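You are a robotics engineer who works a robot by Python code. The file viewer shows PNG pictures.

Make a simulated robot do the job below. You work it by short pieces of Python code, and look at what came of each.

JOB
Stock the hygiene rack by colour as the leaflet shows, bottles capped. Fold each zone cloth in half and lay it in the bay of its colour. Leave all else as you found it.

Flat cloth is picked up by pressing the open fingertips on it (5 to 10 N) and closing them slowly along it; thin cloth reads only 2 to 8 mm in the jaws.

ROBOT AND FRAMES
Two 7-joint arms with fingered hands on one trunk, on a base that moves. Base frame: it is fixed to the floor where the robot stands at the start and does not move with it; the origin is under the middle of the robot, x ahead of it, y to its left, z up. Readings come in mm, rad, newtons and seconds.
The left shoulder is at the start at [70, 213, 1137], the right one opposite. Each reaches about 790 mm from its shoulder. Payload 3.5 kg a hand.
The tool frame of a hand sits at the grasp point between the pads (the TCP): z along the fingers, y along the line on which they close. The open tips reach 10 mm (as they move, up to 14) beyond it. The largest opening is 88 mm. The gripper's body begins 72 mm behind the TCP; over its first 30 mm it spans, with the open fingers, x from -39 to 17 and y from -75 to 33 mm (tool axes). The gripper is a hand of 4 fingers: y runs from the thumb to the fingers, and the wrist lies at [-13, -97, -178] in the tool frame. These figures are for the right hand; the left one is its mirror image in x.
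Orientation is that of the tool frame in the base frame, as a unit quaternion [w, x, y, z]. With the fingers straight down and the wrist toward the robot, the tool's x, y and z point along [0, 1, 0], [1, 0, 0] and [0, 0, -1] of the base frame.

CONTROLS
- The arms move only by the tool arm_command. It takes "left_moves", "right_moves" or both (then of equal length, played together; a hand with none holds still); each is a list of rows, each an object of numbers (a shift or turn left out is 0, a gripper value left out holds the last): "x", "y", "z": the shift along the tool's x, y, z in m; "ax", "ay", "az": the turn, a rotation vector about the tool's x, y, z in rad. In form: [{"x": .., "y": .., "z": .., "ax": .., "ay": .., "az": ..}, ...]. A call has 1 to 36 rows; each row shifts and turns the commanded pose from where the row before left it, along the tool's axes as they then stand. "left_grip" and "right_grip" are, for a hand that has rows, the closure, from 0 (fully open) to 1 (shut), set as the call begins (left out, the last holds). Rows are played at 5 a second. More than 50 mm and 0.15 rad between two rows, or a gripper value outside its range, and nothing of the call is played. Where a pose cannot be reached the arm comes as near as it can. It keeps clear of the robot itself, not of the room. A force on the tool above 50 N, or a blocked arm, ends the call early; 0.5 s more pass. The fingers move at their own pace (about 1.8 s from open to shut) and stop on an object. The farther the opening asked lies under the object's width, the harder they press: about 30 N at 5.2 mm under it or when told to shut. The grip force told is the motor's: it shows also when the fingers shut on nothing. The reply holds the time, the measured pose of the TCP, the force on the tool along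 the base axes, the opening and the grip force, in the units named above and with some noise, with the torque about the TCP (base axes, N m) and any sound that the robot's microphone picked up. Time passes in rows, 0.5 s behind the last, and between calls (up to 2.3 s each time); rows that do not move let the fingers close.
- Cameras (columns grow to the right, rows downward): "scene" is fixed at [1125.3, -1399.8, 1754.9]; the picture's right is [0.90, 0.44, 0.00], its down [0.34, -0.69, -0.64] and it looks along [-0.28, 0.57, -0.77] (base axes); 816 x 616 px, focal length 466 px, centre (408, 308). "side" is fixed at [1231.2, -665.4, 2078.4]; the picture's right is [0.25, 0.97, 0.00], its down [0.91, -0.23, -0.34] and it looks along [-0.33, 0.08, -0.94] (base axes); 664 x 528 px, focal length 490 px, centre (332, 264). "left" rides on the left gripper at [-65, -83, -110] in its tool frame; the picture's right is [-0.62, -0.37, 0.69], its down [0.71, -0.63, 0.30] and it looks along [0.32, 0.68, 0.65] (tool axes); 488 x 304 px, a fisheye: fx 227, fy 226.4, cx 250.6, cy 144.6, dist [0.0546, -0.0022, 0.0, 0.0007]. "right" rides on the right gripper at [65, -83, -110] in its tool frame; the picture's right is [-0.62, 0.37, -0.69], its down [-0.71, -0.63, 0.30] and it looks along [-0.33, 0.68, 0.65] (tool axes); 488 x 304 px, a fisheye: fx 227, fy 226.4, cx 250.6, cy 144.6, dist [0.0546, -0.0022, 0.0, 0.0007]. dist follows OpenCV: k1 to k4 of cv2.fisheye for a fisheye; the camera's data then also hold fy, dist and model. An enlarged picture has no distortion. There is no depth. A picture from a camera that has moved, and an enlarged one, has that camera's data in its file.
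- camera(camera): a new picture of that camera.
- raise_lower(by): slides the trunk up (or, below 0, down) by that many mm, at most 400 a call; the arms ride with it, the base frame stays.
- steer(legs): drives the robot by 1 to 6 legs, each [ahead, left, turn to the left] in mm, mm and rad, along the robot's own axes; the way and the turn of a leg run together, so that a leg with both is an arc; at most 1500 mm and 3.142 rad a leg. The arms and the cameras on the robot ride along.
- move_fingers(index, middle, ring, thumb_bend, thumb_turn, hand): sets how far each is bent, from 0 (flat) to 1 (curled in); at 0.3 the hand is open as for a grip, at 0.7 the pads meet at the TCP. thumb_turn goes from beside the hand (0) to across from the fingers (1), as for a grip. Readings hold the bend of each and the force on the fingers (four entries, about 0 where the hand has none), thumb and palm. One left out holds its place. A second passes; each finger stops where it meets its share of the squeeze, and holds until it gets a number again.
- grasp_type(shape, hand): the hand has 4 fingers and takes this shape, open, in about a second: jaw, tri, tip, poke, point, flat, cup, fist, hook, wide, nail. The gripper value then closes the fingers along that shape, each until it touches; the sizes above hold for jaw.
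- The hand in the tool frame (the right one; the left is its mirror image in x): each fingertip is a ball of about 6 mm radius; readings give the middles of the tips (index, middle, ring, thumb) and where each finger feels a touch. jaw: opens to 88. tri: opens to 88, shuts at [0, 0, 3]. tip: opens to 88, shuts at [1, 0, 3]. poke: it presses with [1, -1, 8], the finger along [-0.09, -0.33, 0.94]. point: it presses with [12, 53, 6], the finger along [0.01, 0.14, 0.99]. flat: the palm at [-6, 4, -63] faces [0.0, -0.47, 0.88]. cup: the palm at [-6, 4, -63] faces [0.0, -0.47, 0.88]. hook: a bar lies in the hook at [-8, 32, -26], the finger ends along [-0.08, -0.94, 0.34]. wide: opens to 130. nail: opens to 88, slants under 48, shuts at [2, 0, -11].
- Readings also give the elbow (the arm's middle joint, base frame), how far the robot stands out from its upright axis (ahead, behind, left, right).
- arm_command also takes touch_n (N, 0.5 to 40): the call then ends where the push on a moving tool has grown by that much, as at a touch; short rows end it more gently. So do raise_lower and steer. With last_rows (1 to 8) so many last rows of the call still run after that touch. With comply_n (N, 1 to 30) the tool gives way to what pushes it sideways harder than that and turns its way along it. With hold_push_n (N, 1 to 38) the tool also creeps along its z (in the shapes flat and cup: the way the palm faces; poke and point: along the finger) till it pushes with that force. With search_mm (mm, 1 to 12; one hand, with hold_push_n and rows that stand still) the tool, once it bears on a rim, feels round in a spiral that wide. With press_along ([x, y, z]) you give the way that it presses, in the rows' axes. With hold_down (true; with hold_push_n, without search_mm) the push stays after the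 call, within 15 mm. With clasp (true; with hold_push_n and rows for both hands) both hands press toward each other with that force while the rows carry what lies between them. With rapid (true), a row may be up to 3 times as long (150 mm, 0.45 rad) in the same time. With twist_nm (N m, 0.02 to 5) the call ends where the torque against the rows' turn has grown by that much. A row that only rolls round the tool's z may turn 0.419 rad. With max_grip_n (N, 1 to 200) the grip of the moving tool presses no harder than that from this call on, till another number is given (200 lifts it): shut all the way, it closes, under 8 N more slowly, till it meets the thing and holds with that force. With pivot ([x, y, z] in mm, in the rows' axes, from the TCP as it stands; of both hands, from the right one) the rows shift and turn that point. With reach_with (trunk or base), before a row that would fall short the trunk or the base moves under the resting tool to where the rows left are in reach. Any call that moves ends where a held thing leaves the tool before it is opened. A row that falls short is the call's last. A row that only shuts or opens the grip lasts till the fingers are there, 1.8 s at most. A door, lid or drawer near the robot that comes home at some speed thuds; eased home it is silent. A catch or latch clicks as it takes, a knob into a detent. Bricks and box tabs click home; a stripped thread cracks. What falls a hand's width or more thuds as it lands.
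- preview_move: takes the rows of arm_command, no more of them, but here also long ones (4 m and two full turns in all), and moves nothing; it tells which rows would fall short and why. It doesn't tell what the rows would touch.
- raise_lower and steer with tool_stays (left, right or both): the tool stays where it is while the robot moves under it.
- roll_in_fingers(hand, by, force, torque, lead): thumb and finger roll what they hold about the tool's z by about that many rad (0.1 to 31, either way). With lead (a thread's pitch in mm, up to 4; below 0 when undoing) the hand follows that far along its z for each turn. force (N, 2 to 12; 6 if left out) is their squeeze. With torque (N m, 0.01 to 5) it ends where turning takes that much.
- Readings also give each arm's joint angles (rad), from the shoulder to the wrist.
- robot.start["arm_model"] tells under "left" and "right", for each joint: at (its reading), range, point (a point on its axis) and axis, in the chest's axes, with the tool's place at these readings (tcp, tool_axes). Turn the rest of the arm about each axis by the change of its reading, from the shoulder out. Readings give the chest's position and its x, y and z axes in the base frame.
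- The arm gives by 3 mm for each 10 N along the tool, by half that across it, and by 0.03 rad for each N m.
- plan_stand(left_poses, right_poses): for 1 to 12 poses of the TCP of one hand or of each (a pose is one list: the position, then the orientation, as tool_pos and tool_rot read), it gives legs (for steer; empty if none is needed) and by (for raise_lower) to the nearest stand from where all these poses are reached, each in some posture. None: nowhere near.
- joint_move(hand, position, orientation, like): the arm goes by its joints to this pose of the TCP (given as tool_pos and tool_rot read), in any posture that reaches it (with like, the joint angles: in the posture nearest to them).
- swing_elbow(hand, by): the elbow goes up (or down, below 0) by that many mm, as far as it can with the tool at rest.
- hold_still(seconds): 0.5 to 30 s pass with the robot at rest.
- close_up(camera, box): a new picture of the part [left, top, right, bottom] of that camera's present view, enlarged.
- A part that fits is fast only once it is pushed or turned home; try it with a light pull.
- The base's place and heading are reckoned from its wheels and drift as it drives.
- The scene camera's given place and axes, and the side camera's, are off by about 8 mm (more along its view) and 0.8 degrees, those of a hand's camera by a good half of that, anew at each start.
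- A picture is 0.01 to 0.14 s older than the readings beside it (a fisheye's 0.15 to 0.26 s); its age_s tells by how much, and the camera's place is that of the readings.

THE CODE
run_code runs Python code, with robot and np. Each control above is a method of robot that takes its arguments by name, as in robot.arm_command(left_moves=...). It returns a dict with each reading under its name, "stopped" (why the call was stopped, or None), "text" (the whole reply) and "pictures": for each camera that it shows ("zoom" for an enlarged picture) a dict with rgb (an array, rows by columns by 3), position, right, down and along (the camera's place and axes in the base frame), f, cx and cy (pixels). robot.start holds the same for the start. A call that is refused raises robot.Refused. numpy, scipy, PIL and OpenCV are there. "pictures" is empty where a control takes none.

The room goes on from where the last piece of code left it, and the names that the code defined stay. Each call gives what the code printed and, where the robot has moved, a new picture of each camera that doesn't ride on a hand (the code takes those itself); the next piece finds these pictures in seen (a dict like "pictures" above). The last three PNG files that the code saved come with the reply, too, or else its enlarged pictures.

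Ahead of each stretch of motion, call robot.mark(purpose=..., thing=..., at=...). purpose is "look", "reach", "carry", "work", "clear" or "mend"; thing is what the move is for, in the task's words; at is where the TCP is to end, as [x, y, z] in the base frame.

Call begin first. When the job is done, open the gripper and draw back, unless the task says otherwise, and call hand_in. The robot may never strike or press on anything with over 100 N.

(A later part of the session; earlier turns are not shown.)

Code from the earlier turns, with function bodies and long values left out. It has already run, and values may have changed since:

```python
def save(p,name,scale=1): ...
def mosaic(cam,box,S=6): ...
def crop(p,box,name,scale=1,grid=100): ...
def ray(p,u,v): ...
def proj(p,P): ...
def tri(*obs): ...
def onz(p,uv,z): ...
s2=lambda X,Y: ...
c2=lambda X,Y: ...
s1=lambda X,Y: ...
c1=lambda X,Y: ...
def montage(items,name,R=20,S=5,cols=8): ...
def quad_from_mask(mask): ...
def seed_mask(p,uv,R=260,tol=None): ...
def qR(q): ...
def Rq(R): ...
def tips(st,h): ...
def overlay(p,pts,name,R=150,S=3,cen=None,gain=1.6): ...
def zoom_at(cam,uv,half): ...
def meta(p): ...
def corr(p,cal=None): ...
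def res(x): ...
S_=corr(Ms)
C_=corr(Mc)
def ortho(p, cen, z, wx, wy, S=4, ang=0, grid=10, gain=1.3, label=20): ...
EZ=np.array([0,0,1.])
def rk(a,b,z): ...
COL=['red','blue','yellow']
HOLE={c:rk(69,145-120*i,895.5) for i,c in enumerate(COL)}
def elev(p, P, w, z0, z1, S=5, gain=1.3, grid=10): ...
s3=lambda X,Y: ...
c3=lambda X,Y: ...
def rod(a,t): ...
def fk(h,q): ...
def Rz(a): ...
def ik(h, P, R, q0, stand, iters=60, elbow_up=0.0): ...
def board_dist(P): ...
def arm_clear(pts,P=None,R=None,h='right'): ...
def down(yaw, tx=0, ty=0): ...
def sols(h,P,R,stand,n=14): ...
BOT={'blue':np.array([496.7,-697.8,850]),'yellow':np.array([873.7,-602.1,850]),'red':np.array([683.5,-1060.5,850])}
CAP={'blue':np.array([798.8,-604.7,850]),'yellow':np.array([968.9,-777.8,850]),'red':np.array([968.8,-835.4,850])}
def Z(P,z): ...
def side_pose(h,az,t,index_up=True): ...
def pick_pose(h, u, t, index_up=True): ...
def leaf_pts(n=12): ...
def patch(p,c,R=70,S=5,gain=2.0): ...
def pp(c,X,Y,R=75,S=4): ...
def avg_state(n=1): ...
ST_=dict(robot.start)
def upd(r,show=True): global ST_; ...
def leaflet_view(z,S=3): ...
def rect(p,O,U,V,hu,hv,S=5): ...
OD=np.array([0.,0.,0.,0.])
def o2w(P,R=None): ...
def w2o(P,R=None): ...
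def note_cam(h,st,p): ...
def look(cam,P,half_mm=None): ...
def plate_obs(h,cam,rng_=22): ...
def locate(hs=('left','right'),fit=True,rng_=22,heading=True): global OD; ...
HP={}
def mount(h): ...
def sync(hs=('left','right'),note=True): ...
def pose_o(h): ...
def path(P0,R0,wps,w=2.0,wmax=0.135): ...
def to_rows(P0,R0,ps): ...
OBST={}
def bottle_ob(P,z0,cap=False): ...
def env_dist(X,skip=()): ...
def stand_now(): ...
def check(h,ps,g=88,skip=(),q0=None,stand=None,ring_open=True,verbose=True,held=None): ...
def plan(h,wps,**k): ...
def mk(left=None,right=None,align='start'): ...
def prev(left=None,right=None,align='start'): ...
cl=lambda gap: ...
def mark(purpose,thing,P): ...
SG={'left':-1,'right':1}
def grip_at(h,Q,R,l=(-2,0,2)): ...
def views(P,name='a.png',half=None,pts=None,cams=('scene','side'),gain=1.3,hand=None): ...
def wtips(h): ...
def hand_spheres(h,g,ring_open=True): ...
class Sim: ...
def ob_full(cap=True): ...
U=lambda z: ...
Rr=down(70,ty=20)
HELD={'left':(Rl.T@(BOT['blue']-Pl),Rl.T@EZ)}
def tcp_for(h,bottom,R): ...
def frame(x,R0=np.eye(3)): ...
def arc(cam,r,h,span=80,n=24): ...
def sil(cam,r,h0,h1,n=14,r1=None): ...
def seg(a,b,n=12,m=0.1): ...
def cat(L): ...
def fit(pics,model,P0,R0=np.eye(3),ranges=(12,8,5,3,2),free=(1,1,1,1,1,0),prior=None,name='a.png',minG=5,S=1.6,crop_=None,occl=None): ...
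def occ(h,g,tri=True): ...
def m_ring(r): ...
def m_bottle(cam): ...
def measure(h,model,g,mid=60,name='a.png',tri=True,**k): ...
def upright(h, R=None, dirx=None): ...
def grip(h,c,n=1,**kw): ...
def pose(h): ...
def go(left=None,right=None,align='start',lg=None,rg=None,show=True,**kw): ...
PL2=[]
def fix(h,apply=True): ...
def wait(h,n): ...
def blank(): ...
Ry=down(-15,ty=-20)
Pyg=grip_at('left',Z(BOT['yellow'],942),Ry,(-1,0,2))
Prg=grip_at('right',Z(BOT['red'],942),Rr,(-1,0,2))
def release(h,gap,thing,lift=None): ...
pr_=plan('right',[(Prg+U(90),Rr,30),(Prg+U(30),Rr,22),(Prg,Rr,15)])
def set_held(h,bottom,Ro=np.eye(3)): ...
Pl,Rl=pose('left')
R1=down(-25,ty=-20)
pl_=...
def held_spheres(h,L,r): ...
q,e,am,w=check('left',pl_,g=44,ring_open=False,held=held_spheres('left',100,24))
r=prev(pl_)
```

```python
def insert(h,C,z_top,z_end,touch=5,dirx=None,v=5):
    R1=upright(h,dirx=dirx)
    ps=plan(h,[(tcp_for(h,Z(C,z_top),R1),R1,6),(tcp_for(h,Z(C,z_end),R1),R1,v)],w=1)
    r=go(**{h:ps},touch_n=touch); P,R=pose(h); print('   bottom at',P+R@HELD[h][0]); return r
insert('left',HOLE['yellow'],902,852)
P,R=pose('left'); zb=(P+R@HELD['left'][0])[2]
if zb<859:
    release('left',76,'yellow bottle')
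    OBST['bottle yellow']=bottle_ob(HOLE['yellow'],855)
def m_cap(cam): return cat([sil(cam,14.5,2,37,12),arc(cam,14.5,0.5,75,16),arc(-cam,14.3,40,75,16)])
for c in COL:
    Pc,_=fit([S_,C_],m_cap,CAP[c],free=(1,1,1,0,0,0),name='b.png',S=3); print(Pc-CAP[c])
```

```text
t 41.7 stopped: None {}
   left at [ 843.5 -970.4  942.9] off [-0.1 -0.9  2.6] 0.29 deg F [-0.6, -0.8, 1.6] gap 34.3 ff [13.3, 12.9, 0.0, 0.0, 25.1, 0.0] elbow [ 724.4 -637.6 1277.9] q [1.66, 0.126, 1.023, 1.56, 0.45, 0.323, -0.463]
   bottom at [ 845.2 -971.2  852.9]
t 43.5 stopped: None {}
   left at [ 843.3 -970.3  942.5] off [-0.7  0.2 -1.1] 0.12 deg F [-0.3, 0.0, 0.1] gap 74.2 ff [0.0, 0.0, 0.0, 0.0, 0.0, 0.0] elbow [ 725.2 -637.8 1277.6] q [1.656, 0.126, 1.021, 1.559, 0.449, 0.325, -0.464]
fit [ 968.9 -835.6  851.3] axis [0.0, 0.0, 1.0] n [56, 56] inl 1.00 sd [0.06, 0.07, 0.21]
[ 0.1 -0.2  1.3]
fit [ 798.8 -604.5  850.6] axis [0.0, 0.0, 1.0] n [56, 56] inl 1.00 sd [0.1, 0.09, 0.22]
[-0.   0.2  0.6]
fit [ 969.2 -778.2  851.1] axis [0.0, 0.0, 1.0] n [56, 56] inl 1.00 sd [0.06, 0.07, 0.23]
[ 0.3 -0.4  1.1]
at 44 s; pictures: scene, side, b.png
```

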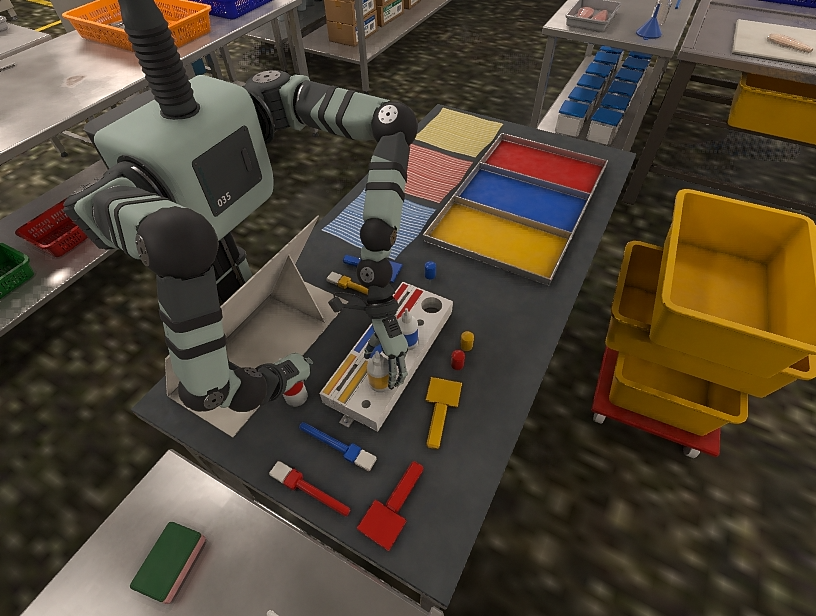

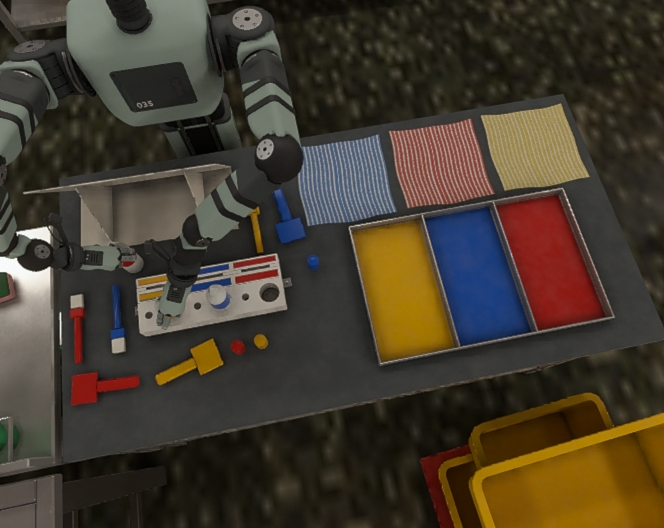

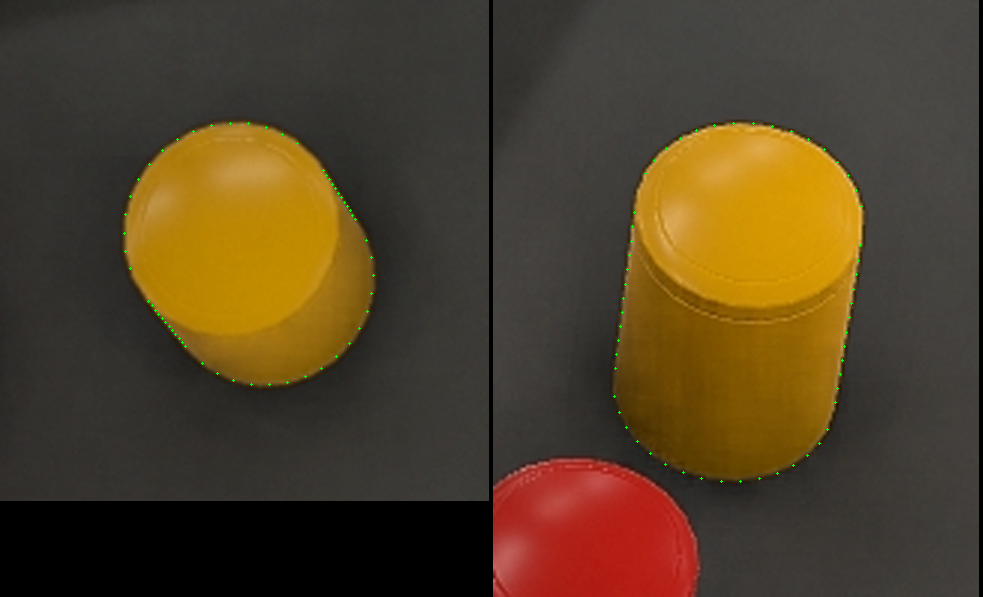

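```python
CAP={'red':np.array([968.9,-835.6,851]),'blue':np.array([798.8,-604.5,850.6]),'yellow':np.array([969.2,-778.2,851])}
def mutual(pl,pr_,gl=60,gr=60,align='start'):
    n=max(len(pl),len(pr_)); ext=lambda ps,h:(ps+[ps[-1]]*(n-len(ps))) if align=='start' else ([pose(h)]*(n-len(ps))+ps)
    pl,pr_=ext(pl,'left'),ext(pr_,'right'); st=stand_now(); q={h:np.array(ST_[h+'_joint angles']) for h in SG}; best=(1e9,0)
    for i in range(n):
        S={}
        for h,(P,R),g in (('left',pl[i],gl),('right',pr_[i],gr)):
            q[h],e,pts=ik(h,P,R,q[h],st); c,r=hand_spheres(h,g,False)
            S[h]=(np.vstack([P+c@R.T,np.linspace(pts[3],pts[4],6)]),np.concatenate([r,np.full(6,47)]))
        d=(np.linalg.norm(S['left'][0][:,None]-S['right'][0][None],axis=2)-S['left'][1][:,None]-S['right'][1][None]).min()
        if d<best[0]: best=(round(d),i)
    print('hand to hand',best); return best[0]
fix('left')
Pl,Rl=pose('left'); Pr_,Rr_=pose('right')
Rc=down(-10); Pc=grip_at('left',Z(CAP['blue'],876),Rc,(-1,0,3))
pl_=plan('left',[(Z(Pl,1060),Rl,35),(np.array([815,-680,1060.]),Rc),(Z(Pc,1000),Rc),(Pc+U(35),Rc,35),(Pc,Rc,15)])
Rh=down(45,ty=20)
pr_=wait('right',4)+plan('right',[(Pr_+U(40),Rr_,25),(tcp_for('right',np.array([740,-1020,1035]),Rr_),Rr_),(tcp_for('right',Z(HOLE['red'],1045),Rh),Rh),(tcp_for('right',Z(HOLE['red'],915),Rh),Rh,35)])
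check('left',pl_,g=56,ring_open=False); check('right',pr_,g=44,ring_open=False,held=held_spheres('right',100,24)); mutual(pl_,pr_); prev(pl_,pr_); blank()
```

```text
left plate [('side', 0.95), ('scene', 0.94)] seen-expected [ 3.  -0.3  0.8] total bias [ 1.1 -1.4  0.6]
left 19 rows; ik err 0.1 arm-stand 136 lim 0.21 {'table': (20, 18), 'cap blue': (12, 16), 'bottle yellow': (2, 0)} q end [1.69, 1.06, 0.69, 2.07, 0.25, 0.68, -1.09]
right 22 rows; ik err 0.1 arm-stand 86 lim 0.03 {'board': (33, 5), 'table': (0, 3), 'rack': (19, 21)} q end [2.06, -0.37, 0.21, 1.34, -0.52, -0.15, -0.09]
hand to hand (89, 0)
preview: every row is in reach
left
at 44 s; pictures: scene, side, a.png
```

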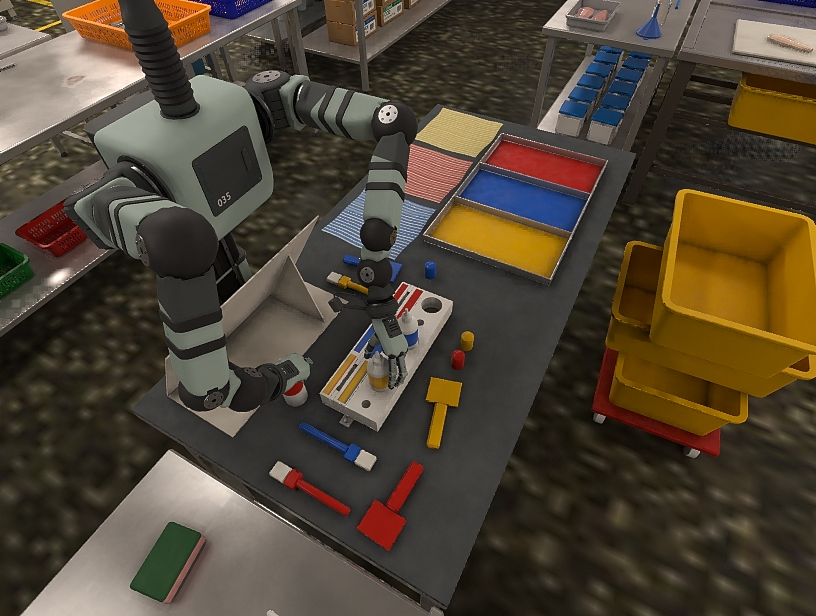

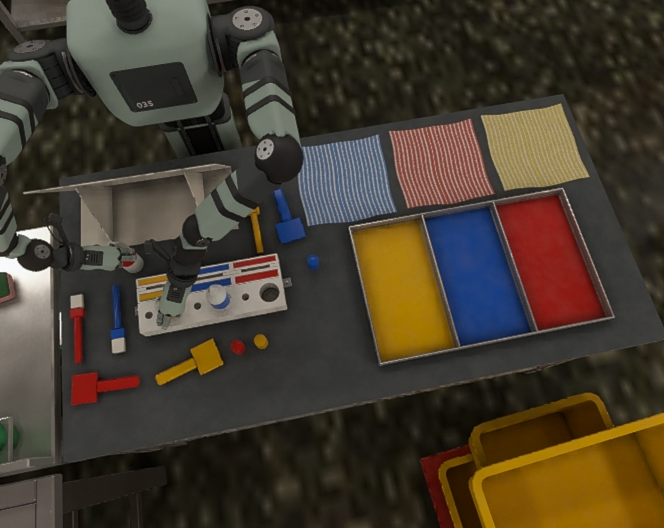

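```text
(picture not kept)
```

```python
mark('carry','red bottle',tcp_for('right',Z(HOLE['red'],855),Rh))
go(pl_,pr_)
fix('left'); print(pose('left')[0]-Pc)
Pb,Rb_=measure('right',m_bottle,44); print('to hole',HOLE['red']-Pb)
```

```text
t 49.0 stopped: None {}
   left at [ 798.9 -605.9  878.5] off [ 0.9 -1.2 -1.4] 0.35 deg F [0.6, 0.2, -0.1] gap 74.9 ff [0.0, 0.1, 0.0, 0.0, 0.0, 0.0] elbow [ 607.9 -393.9 1264.7] q [1.684, 1.063, 0.686, 2.072, 0.23, 0.677, -1.107]
   right at [ 858.3 -730.4 1009.1] off [-1.2  2.8 -0.2] 0.41 deg F [-0.4, -0.1, -2.1] gap 33.2 ff [13.0, 12.0, 0.1, 0.1, 23.7, 0.0] elbow [ 671.4 -990.8 1373.4] q [2.026, -0.225, 0.447, 1.382, -0.269, -0.192, -0.3]
left plate [('side', 0.96), ('scene', 0.95)] seen-expected [-2.9  0.5 -1. ] total bias [-1.8 -0.9 -0.4]
[-2.6  0.1 -1.5]
fit [ 849.8 -724.5  915.6] axis [0.0155, -0.022, 0.9996] n [75, 39] inl 0.91 sd [0.13, 0.18, 0.18, 0.18, 0.26]
   moved vs expected [-8.   5.4  0.6]
to hole [  8.2  -6.3 -20.3]
at 49 s; pictures: scene, side, v.png, a.png
```

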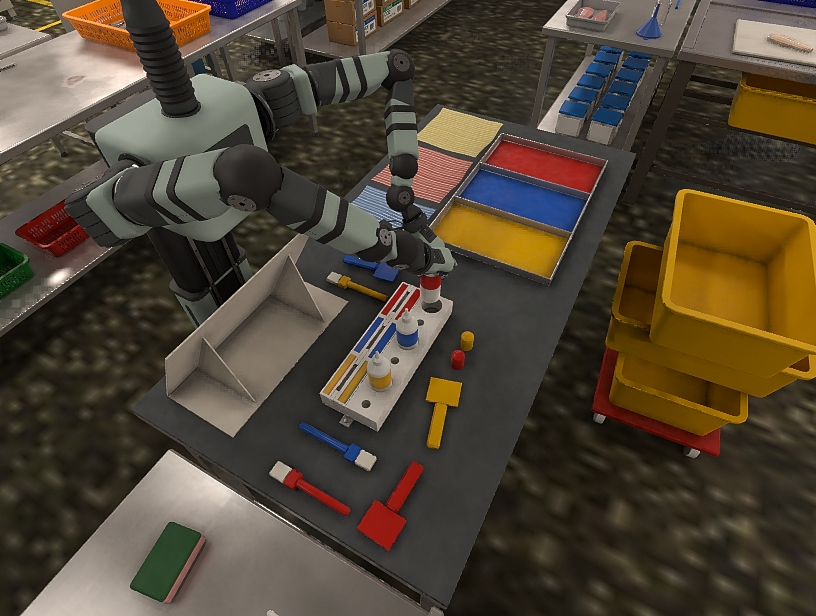

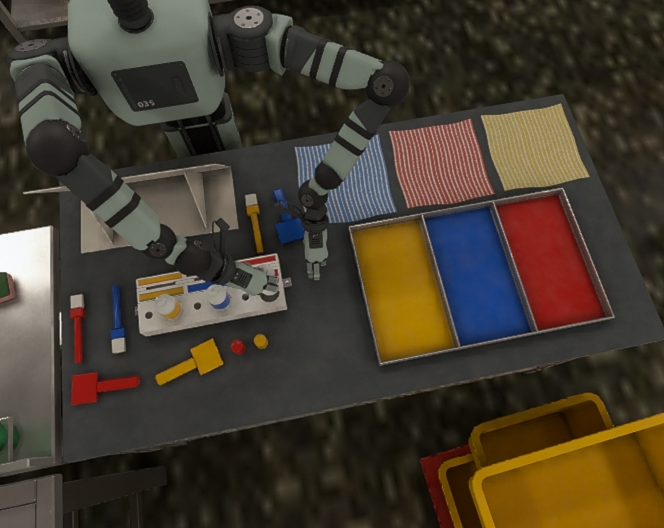

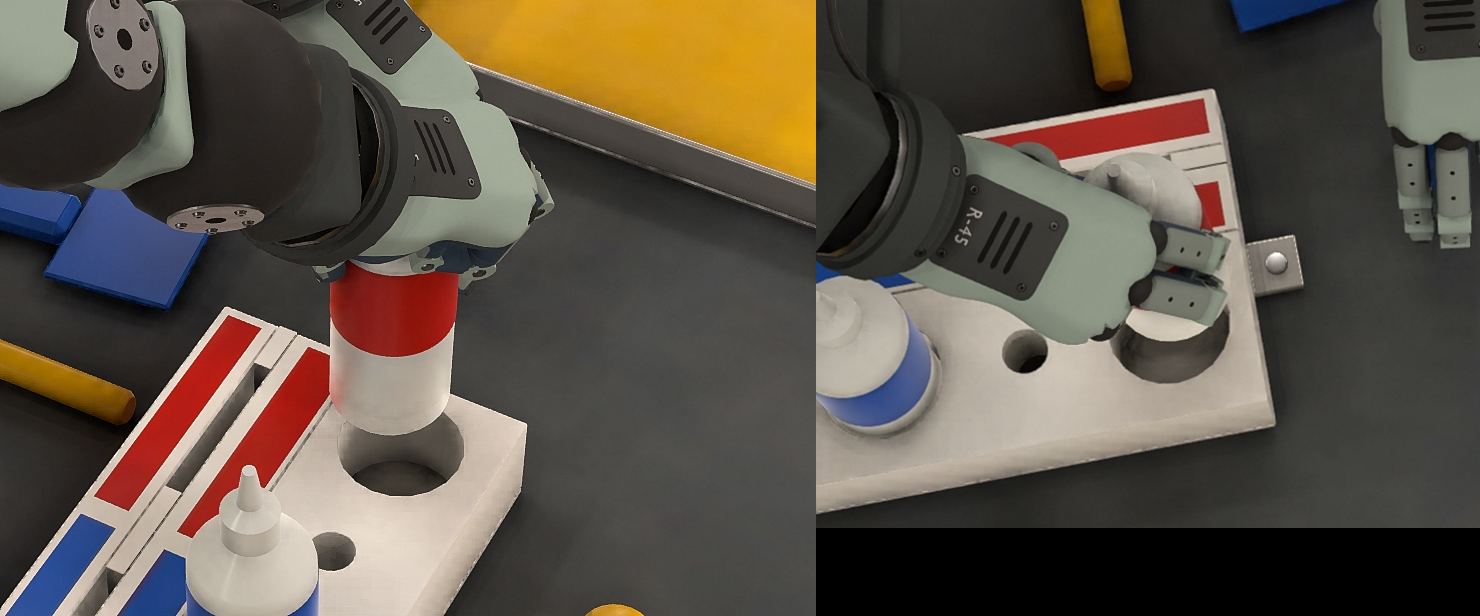

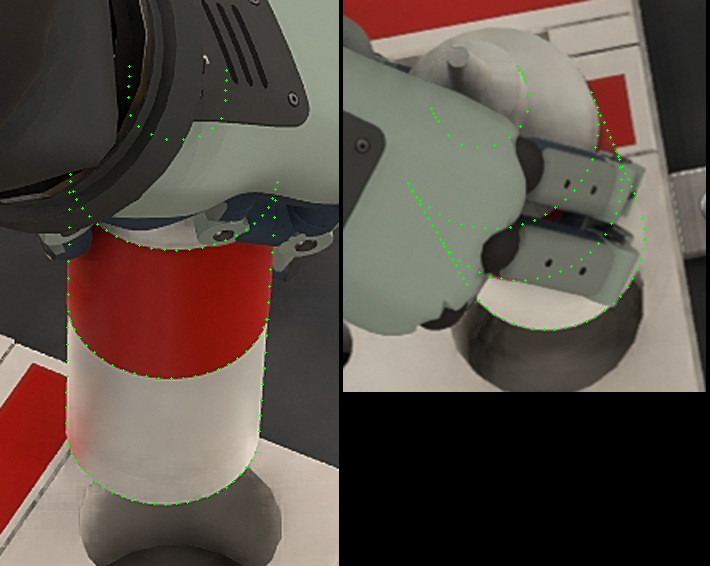

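```python
fix('right',apply=False)
for h,n,b,P,R in PL2: print(h,n,P,b)
R1=upright('right')
pr_=plan('right',[(tcp_for('right',Z(HOLE['red'],903),R1),R1,8)],w=1.5)
go(plan('left',[(Pc,Rc,3)],w=1),pr_)
Pb,Rb_=measure('right',m_bottle,44); print('to hole',HOLE['red']-Pb)
```

```text
right plate [('side', 0.95), ('scene', 0.88)] seen-expected [-3.4  3.9  0.5] total bias [-2.1  5.   2.3]
left 2 [ 850.2 -852.3  945.8] [-0.8 -2.5  2.7]
right 2 [  678.2 -1055.6  1183.4] [-0.2  1.4  2.2]
left 2 [ 874.1 -602.8  943.8] [-1.9 -1.1 -0.2]
right 2 [  683.6 -1060.4   944.5] [1.3 1.  1.9]
left 2 [ 843.3 -970.3  942.5] [ 1.1 -1.4  0.6]
left 2 [ 798.9 -605.9  878.5] [-1.8 -0.9 -0.4]
right 2 [ 858.3 -730.4 1009.1] [-2.1  5.   2.3]
t 50.1 stopped: None {}
   left at [ 798.3 -605.6  878.5] off [-1.  -0.3 -1.3] 0.41 deg F [-0.6, 0.8, -1.6] gap 74.9 ff [0.0, 0.0, 0.0, 0.1, 0.0, 0.0] elbow [ 607.4 -391.2 1264.1] q [1.691, 1.059, 0.689, 2.068, 0.246, 0.674, -1.087]
   right at [ 864.5 -734.2  997.1] off [-1.6  1.3  0.9] 0.23 deg F [-0.6, -0.7, -1.9] gap 33.2 ff [13.0, 12.0, 0.0, 0.0, 23.7, 0.0] elbow [ 674.9 -990.2 1362.4] q [1.993, -0.237, 0.426, 1.347, -0.264, -0.194, -0.316]
fit [ 857.  -730.7  902.5] axis [0.0048, -0.0043, 1.0] n [77, 37] inl 0.90 sd [0.13, 0.19, 0.19, 0.21, 0.28]
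   moved vs expected [-0.4 -0.2 -0.9]
to hole [ 1.  -0.2 -7.2]
at 50 s; pictures: scene, side, v.png, a.png
```

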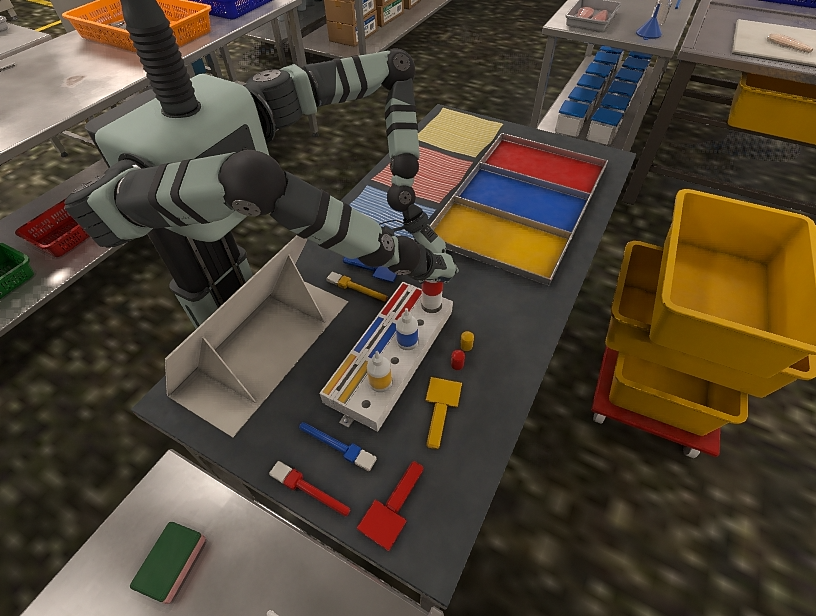

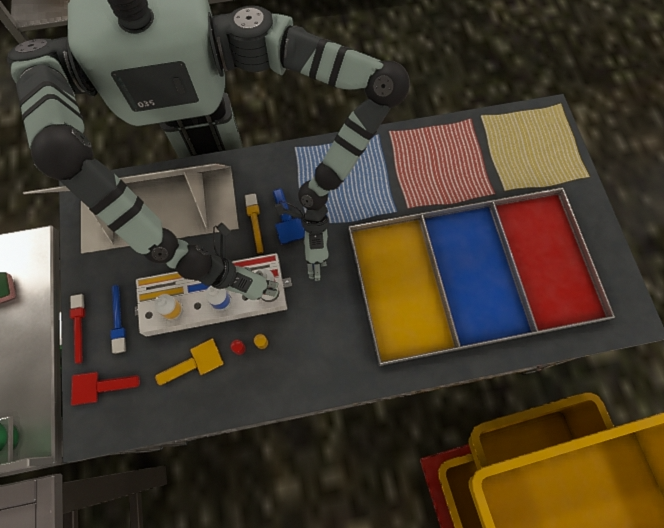

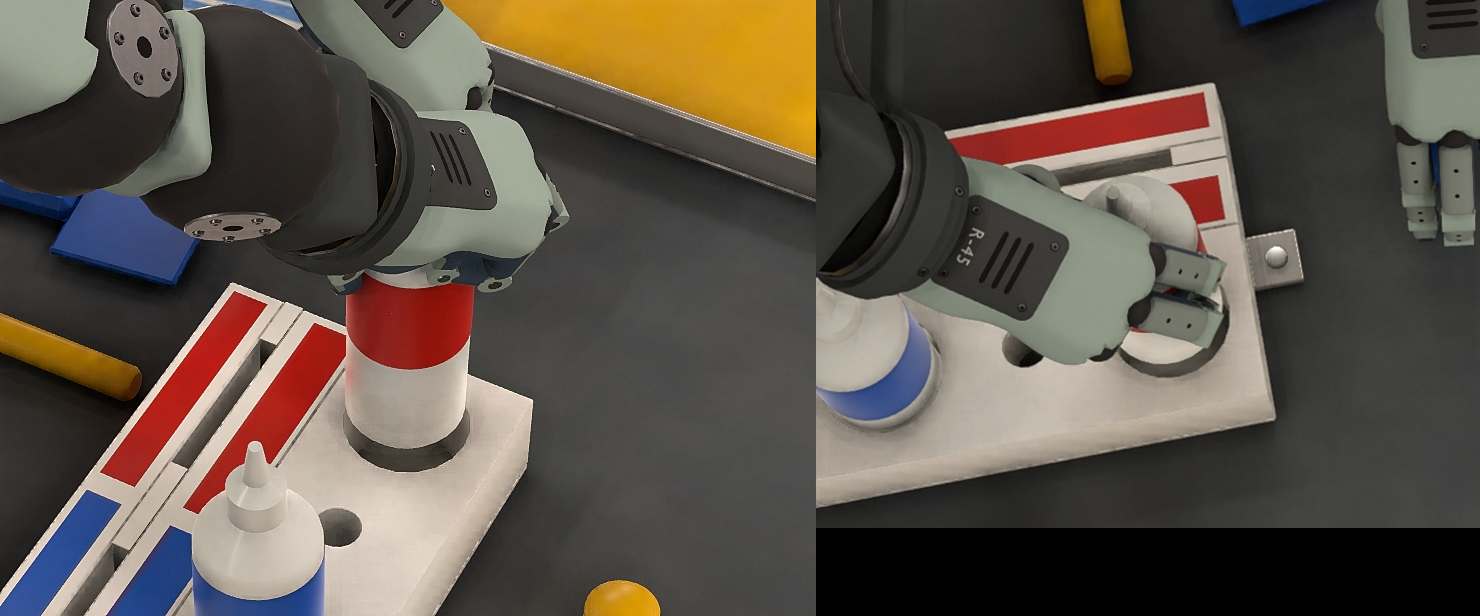

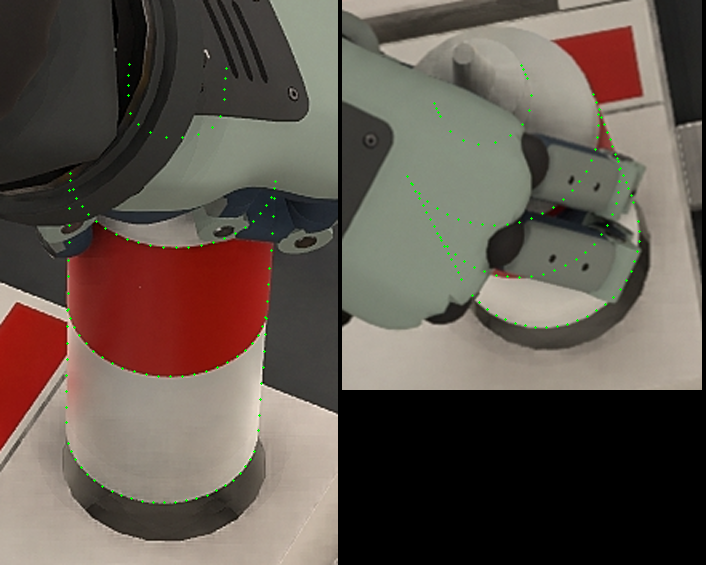

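```python
insert('right',HOLE['red'],898,852)
P,R=pose('right'); zb=(P+R@HELD['right'][0])[2]
if zb<858:
    mark('clear','red bottle',P)
    go(wait('left',1),wait('right',1),lg=1,rg=cl(74),max_grip_n=30); print(ST_['left_touch'],ST_['left_fingertips'])
    OBST['bottle red']=bottle_ob(HOLE['red'],855)
    OD=OD+np.array([0,-3.15,0,0.009]); HB={'left':np.array([-0.1,-1.4,0.3]),'right':np.array([-1.2,3.4,2.1])}
    fix('left'); fix('right')
    views(Z(CAP['blue'],880),pts=wtips('left')); save(HP['left'],'b.png',2)
```

```text
t 52.6 stopped: None {}
   right at [ 865.2 -734.1  947. ] off [ 0.5 -0.1  0.9] 0.28 deg F [0.2, 0.0, -0.5] gap 33.2 ff [12.9, 12.3, 0.1, 0.0, 24.1, 0.0] elbow [ 687.3 -991.  1321.5] q [1.84, -0.234, 0.438, 1.264, -0.215, -0.155, -0.412]
   bottom at [ 858.3 -730.9  852.3]
t 55.5 stopped: None {}
   left at [ 798.2 -605.8  877.9] off [-0.1 -0.3 -0.7] 0.17 deg F [0.4, 0.5, 0.6] gap 17.1 ff [11.5, 12.8, 0.0, 0.0, 19.5, 0.0] elbow [ 608.9 -396.2 1266.1] q [1.686, 1.056, 0.689, 2.061, 0.241, 0.672, -1.087]
   right at [ 865.  -733.6  947. ] off [-0.7  1.2 -0. ] 0.23 deg F [0.4, 0.7, -0.2] gap 74.6 ff [0.0, 0.1, 0.1, 0.0, 0.0, 0.0] elbow [ 685.3 -993.  1321.7] q [1.838, -0.234, 0.436, 1.264, -0.213, -0.154, -0.412]
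[[-6.9, 13.2, 3.8], [7.4, 12.8, 5.7], None, [-0.3, -13.1, 1.8]] [[-8.5, 15.7, 3.0], [9.2, 14.6, 2.5], [21.4, -5.6, -50.1], [1.1, -16.7, 2.4]]
left plate [('side', 0.96), ('scene', 0.95)] seen-expected [1.1 1.8 0. ] total bias [1.  0.4 0.3]
right plate [('side', 0.95), ('scene', 0.87)] seen-expected [ 0.4  0.  -0.4] total bias [-0.8  3.4  1.7]
at 55 s; pictures: scene, side, a.png, b.png
```

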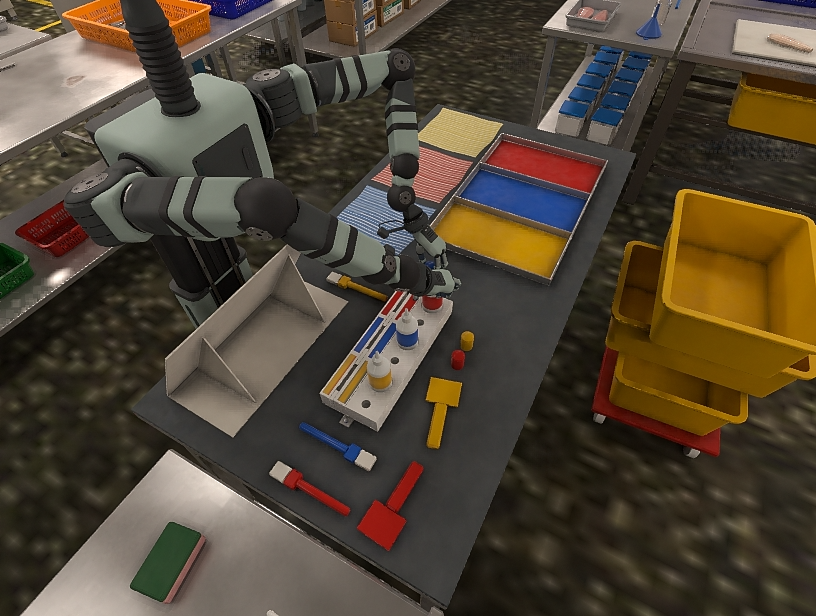

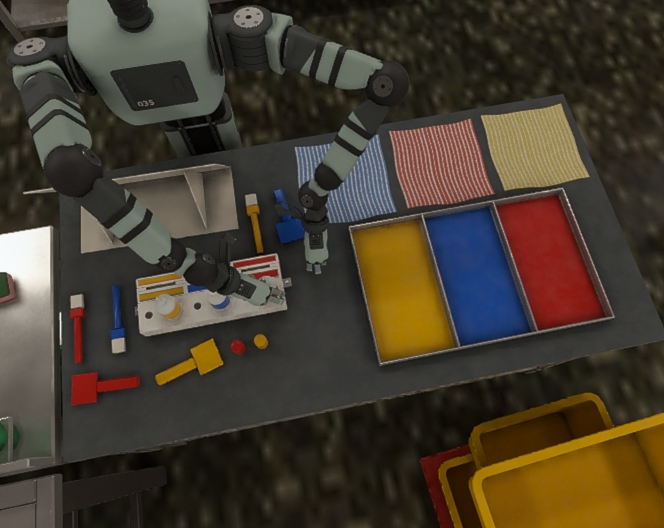

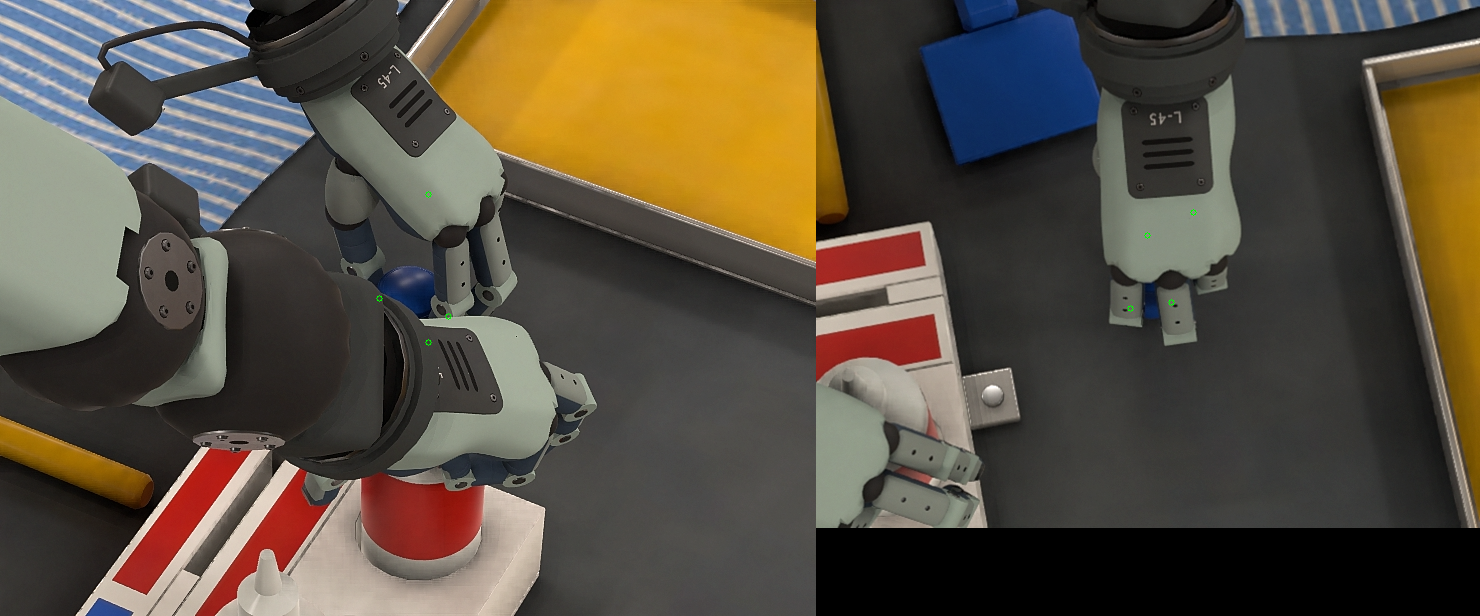

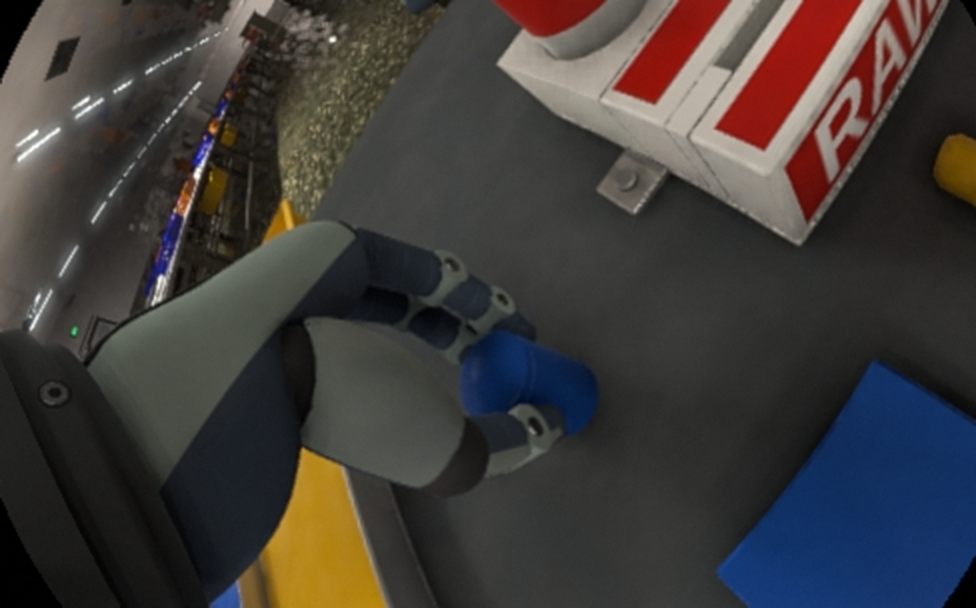

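```python
set_held('left',CAP['blue']); OBST.pop('cap blue',None)
OBST['bottle blue']=bottle_ob(HOLE['blue'],853,True)
st=stand_now(); print(st)
def score(h,P,R,g=56,skip=(),tri=True,q0=None):
    c,r=hand_spheres(h,g,not tri); d={k:(v-r).min() for k,v in env_dist(P+c@R.T,skip).items()}
    q,e,pts=ik(h,P,R,np.array(ST_[h+'_joint angles']) if q0 is None else q0,stand_now(),iters=120)
    return min(d.values()),min(d,key=d.get),e,arm_clear(pts),q
for c in ('red','yellow'):
    for h in ('left','right'):
        out=[]
        for yaw in range(-100,101,10):
            for ty in (-20,-10,0,10,20):
                R=down(yaw,ty=ty); P=grip_at(h,Z(CAP[c],877),R,(-1,0,3))
                cc,r=hand_spheres(h,52,False); d={k:(v-r).min() for k,v in env_dist(P+cc@R.T,('table','cap '+c)).items()}
                if min(d.values())<14: continue
                s=score(h,P,R,52,('table','cap '+c))
                if s[2]<0.5 and s[3]>25: out.append((round(s[0]),s[1],yaw,ty,round(s[3]),round(s[4][3],2)))
        print(c,h,sorted(out,reverse=True)[:8])
```

```text
(np.float64(349.7157711480089), np.float64(-840.3345482156421), np.float64(-0.0562362501559362), np.float64(1270.7216101556617))
red left [(21, 'cap yellow', 30, 10, 33, np.float64(0.15)), (17, 'bottle blue', 20, 10, 35, np.float64(0.12)), (15, 'cap yellow', -40, -20, 133, np.float64(0.75))]
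red right [(15, 'bottle blue', -20, 0, 33, np.float64(0.28))]
yellow left [(22, 'bottle blue', 20, 0, 123, np.float64(0.98)), (20, 'bottle red', -20, -10, 171, np.float64(1.19)), (19, 'cap red', 30, 20, 38, np.float64(0.13)), (19, 'bottle red', 30, -10, 132, np.float64(1.08)), (18, 'bottle red', -30, 0, 167, np.float64(1.19)), (17, 'bottle red', -10, -20, 176, np.float64(1.22)), (16, 'cap red', 40, 10, 47, np.float64(0.08)), (15, 'bottle red', -20, -20, 173, np.float64(1.12))]
yellow right [(19, 'bottle blue', 30, 10, 58, np.float64(0.6)), (18, 'cap red', 30, 20, 29, np.float64(0.38)), (17, 'bottle blue', 40, 10, 26, np.float64(0.31)), (16, 'bottle red', 40, 0, 61, np.float64(0.61))]
at 55 s; pictures: none, as the robot has not moved
```

```python
def box_sil(cam,hx,hy,z0,z1,ch,n=6):
    # outline of a chamfered box along z: the two long silhouette edges
    V=np.array([(sx*a,sy*b) for sx in (-1,1) for sy in (-1,1) for a,b in ((hx,hy-ch),(hx-ch,hy))])
    d=V-cam[:2]; c=-cam[:2]/np.linalg.norm(cam[:2]); ang=np.arctan2(c[0]*d[:,1]-c[1]*d[:,0],d@c)
    return cat([seg([*V[i],z0+ch],[*V[i],z1-ch],n,0.05) for i in (np.argmin(ang),np.argmax(ang))])
def m_brush_p(p):
    r,L,fw,ft,bw,bt,e=p
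    def m(cam):
        s=np.sign(cam[1]); L_=[sil(cam,r,5,108,20),box_sil(cam,fw,ft,115,140,3.5,5),box_sil(cam,bw,bt,140,L,2.5,6)]
        # ends
        el=np.arctan2(cam[2]-80,np.hypot(cam[0],cam[1]))
        yy=-s if el>0 else s
        L_.append(seg([-bw+3,yy*(bt-2.5 if abs(el)<0.78 else bt),L-(0 if abs(el)<0.78 else 2.5)],[bw-3,yy*(bt-2.5 if abs(el)<0.78 else bt),L-(0 if abs(el)<0.78 else 2.5)],6))
        L_.append(arc(cam if el>0 else -cam,r-e,0,50,7))
        return cat(L_)
    return m
def flat_R(u):
    u=np.array(u,float); u/=np.linalg.norm(u); x=np.cross(EZ,u); x/=np.linalg.norm(x); return np.array([x,np.cross(u,x),u]).T
BR0={'blue':(np.array([730,-1116,858.]),[177,-8,3]),'red':(np.array([909,-1223.5,858.]),[-176,9.5,3]),'yellow':(np.array([736,-733,858.]),[-177,6,3])}
m_brush=m_brush_p((8,176,16,10,15,8,1.5))
BR={}
for i,(c,(P,u)) in enumerate(BR0.items()):
    BR[c]=fit([S_,C_],m_brush,P,R0=flat_R(u),name='abc'[i]+'.png',S=2,ranges=(6,4,3,2))
```

```text
fit [  731.  -1116.1   859.5] axis [0.9988, -0.0487, 0.0109] n [73, 61] inl 0.90 sd [0.17, 0.07, 0.26, 1.98, 0.26]
fit [  907.8 -1223.8   861.1] axis [-0.9985, 0.0534, -0.0115] n [73, 60] inl 0.86 sd [0.12, 0.07, 0.25, 1.85, 0.24]
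fit [ 735.9 -732.9  859.2] axis [-0.9994, 0.0355, 0.0038] n [67, 67] inl 0.96 sd [0.34, 0.07, 0.22, 1.4, 0.2]
at 55 s; pictures: a.png, b.png, c.png
```

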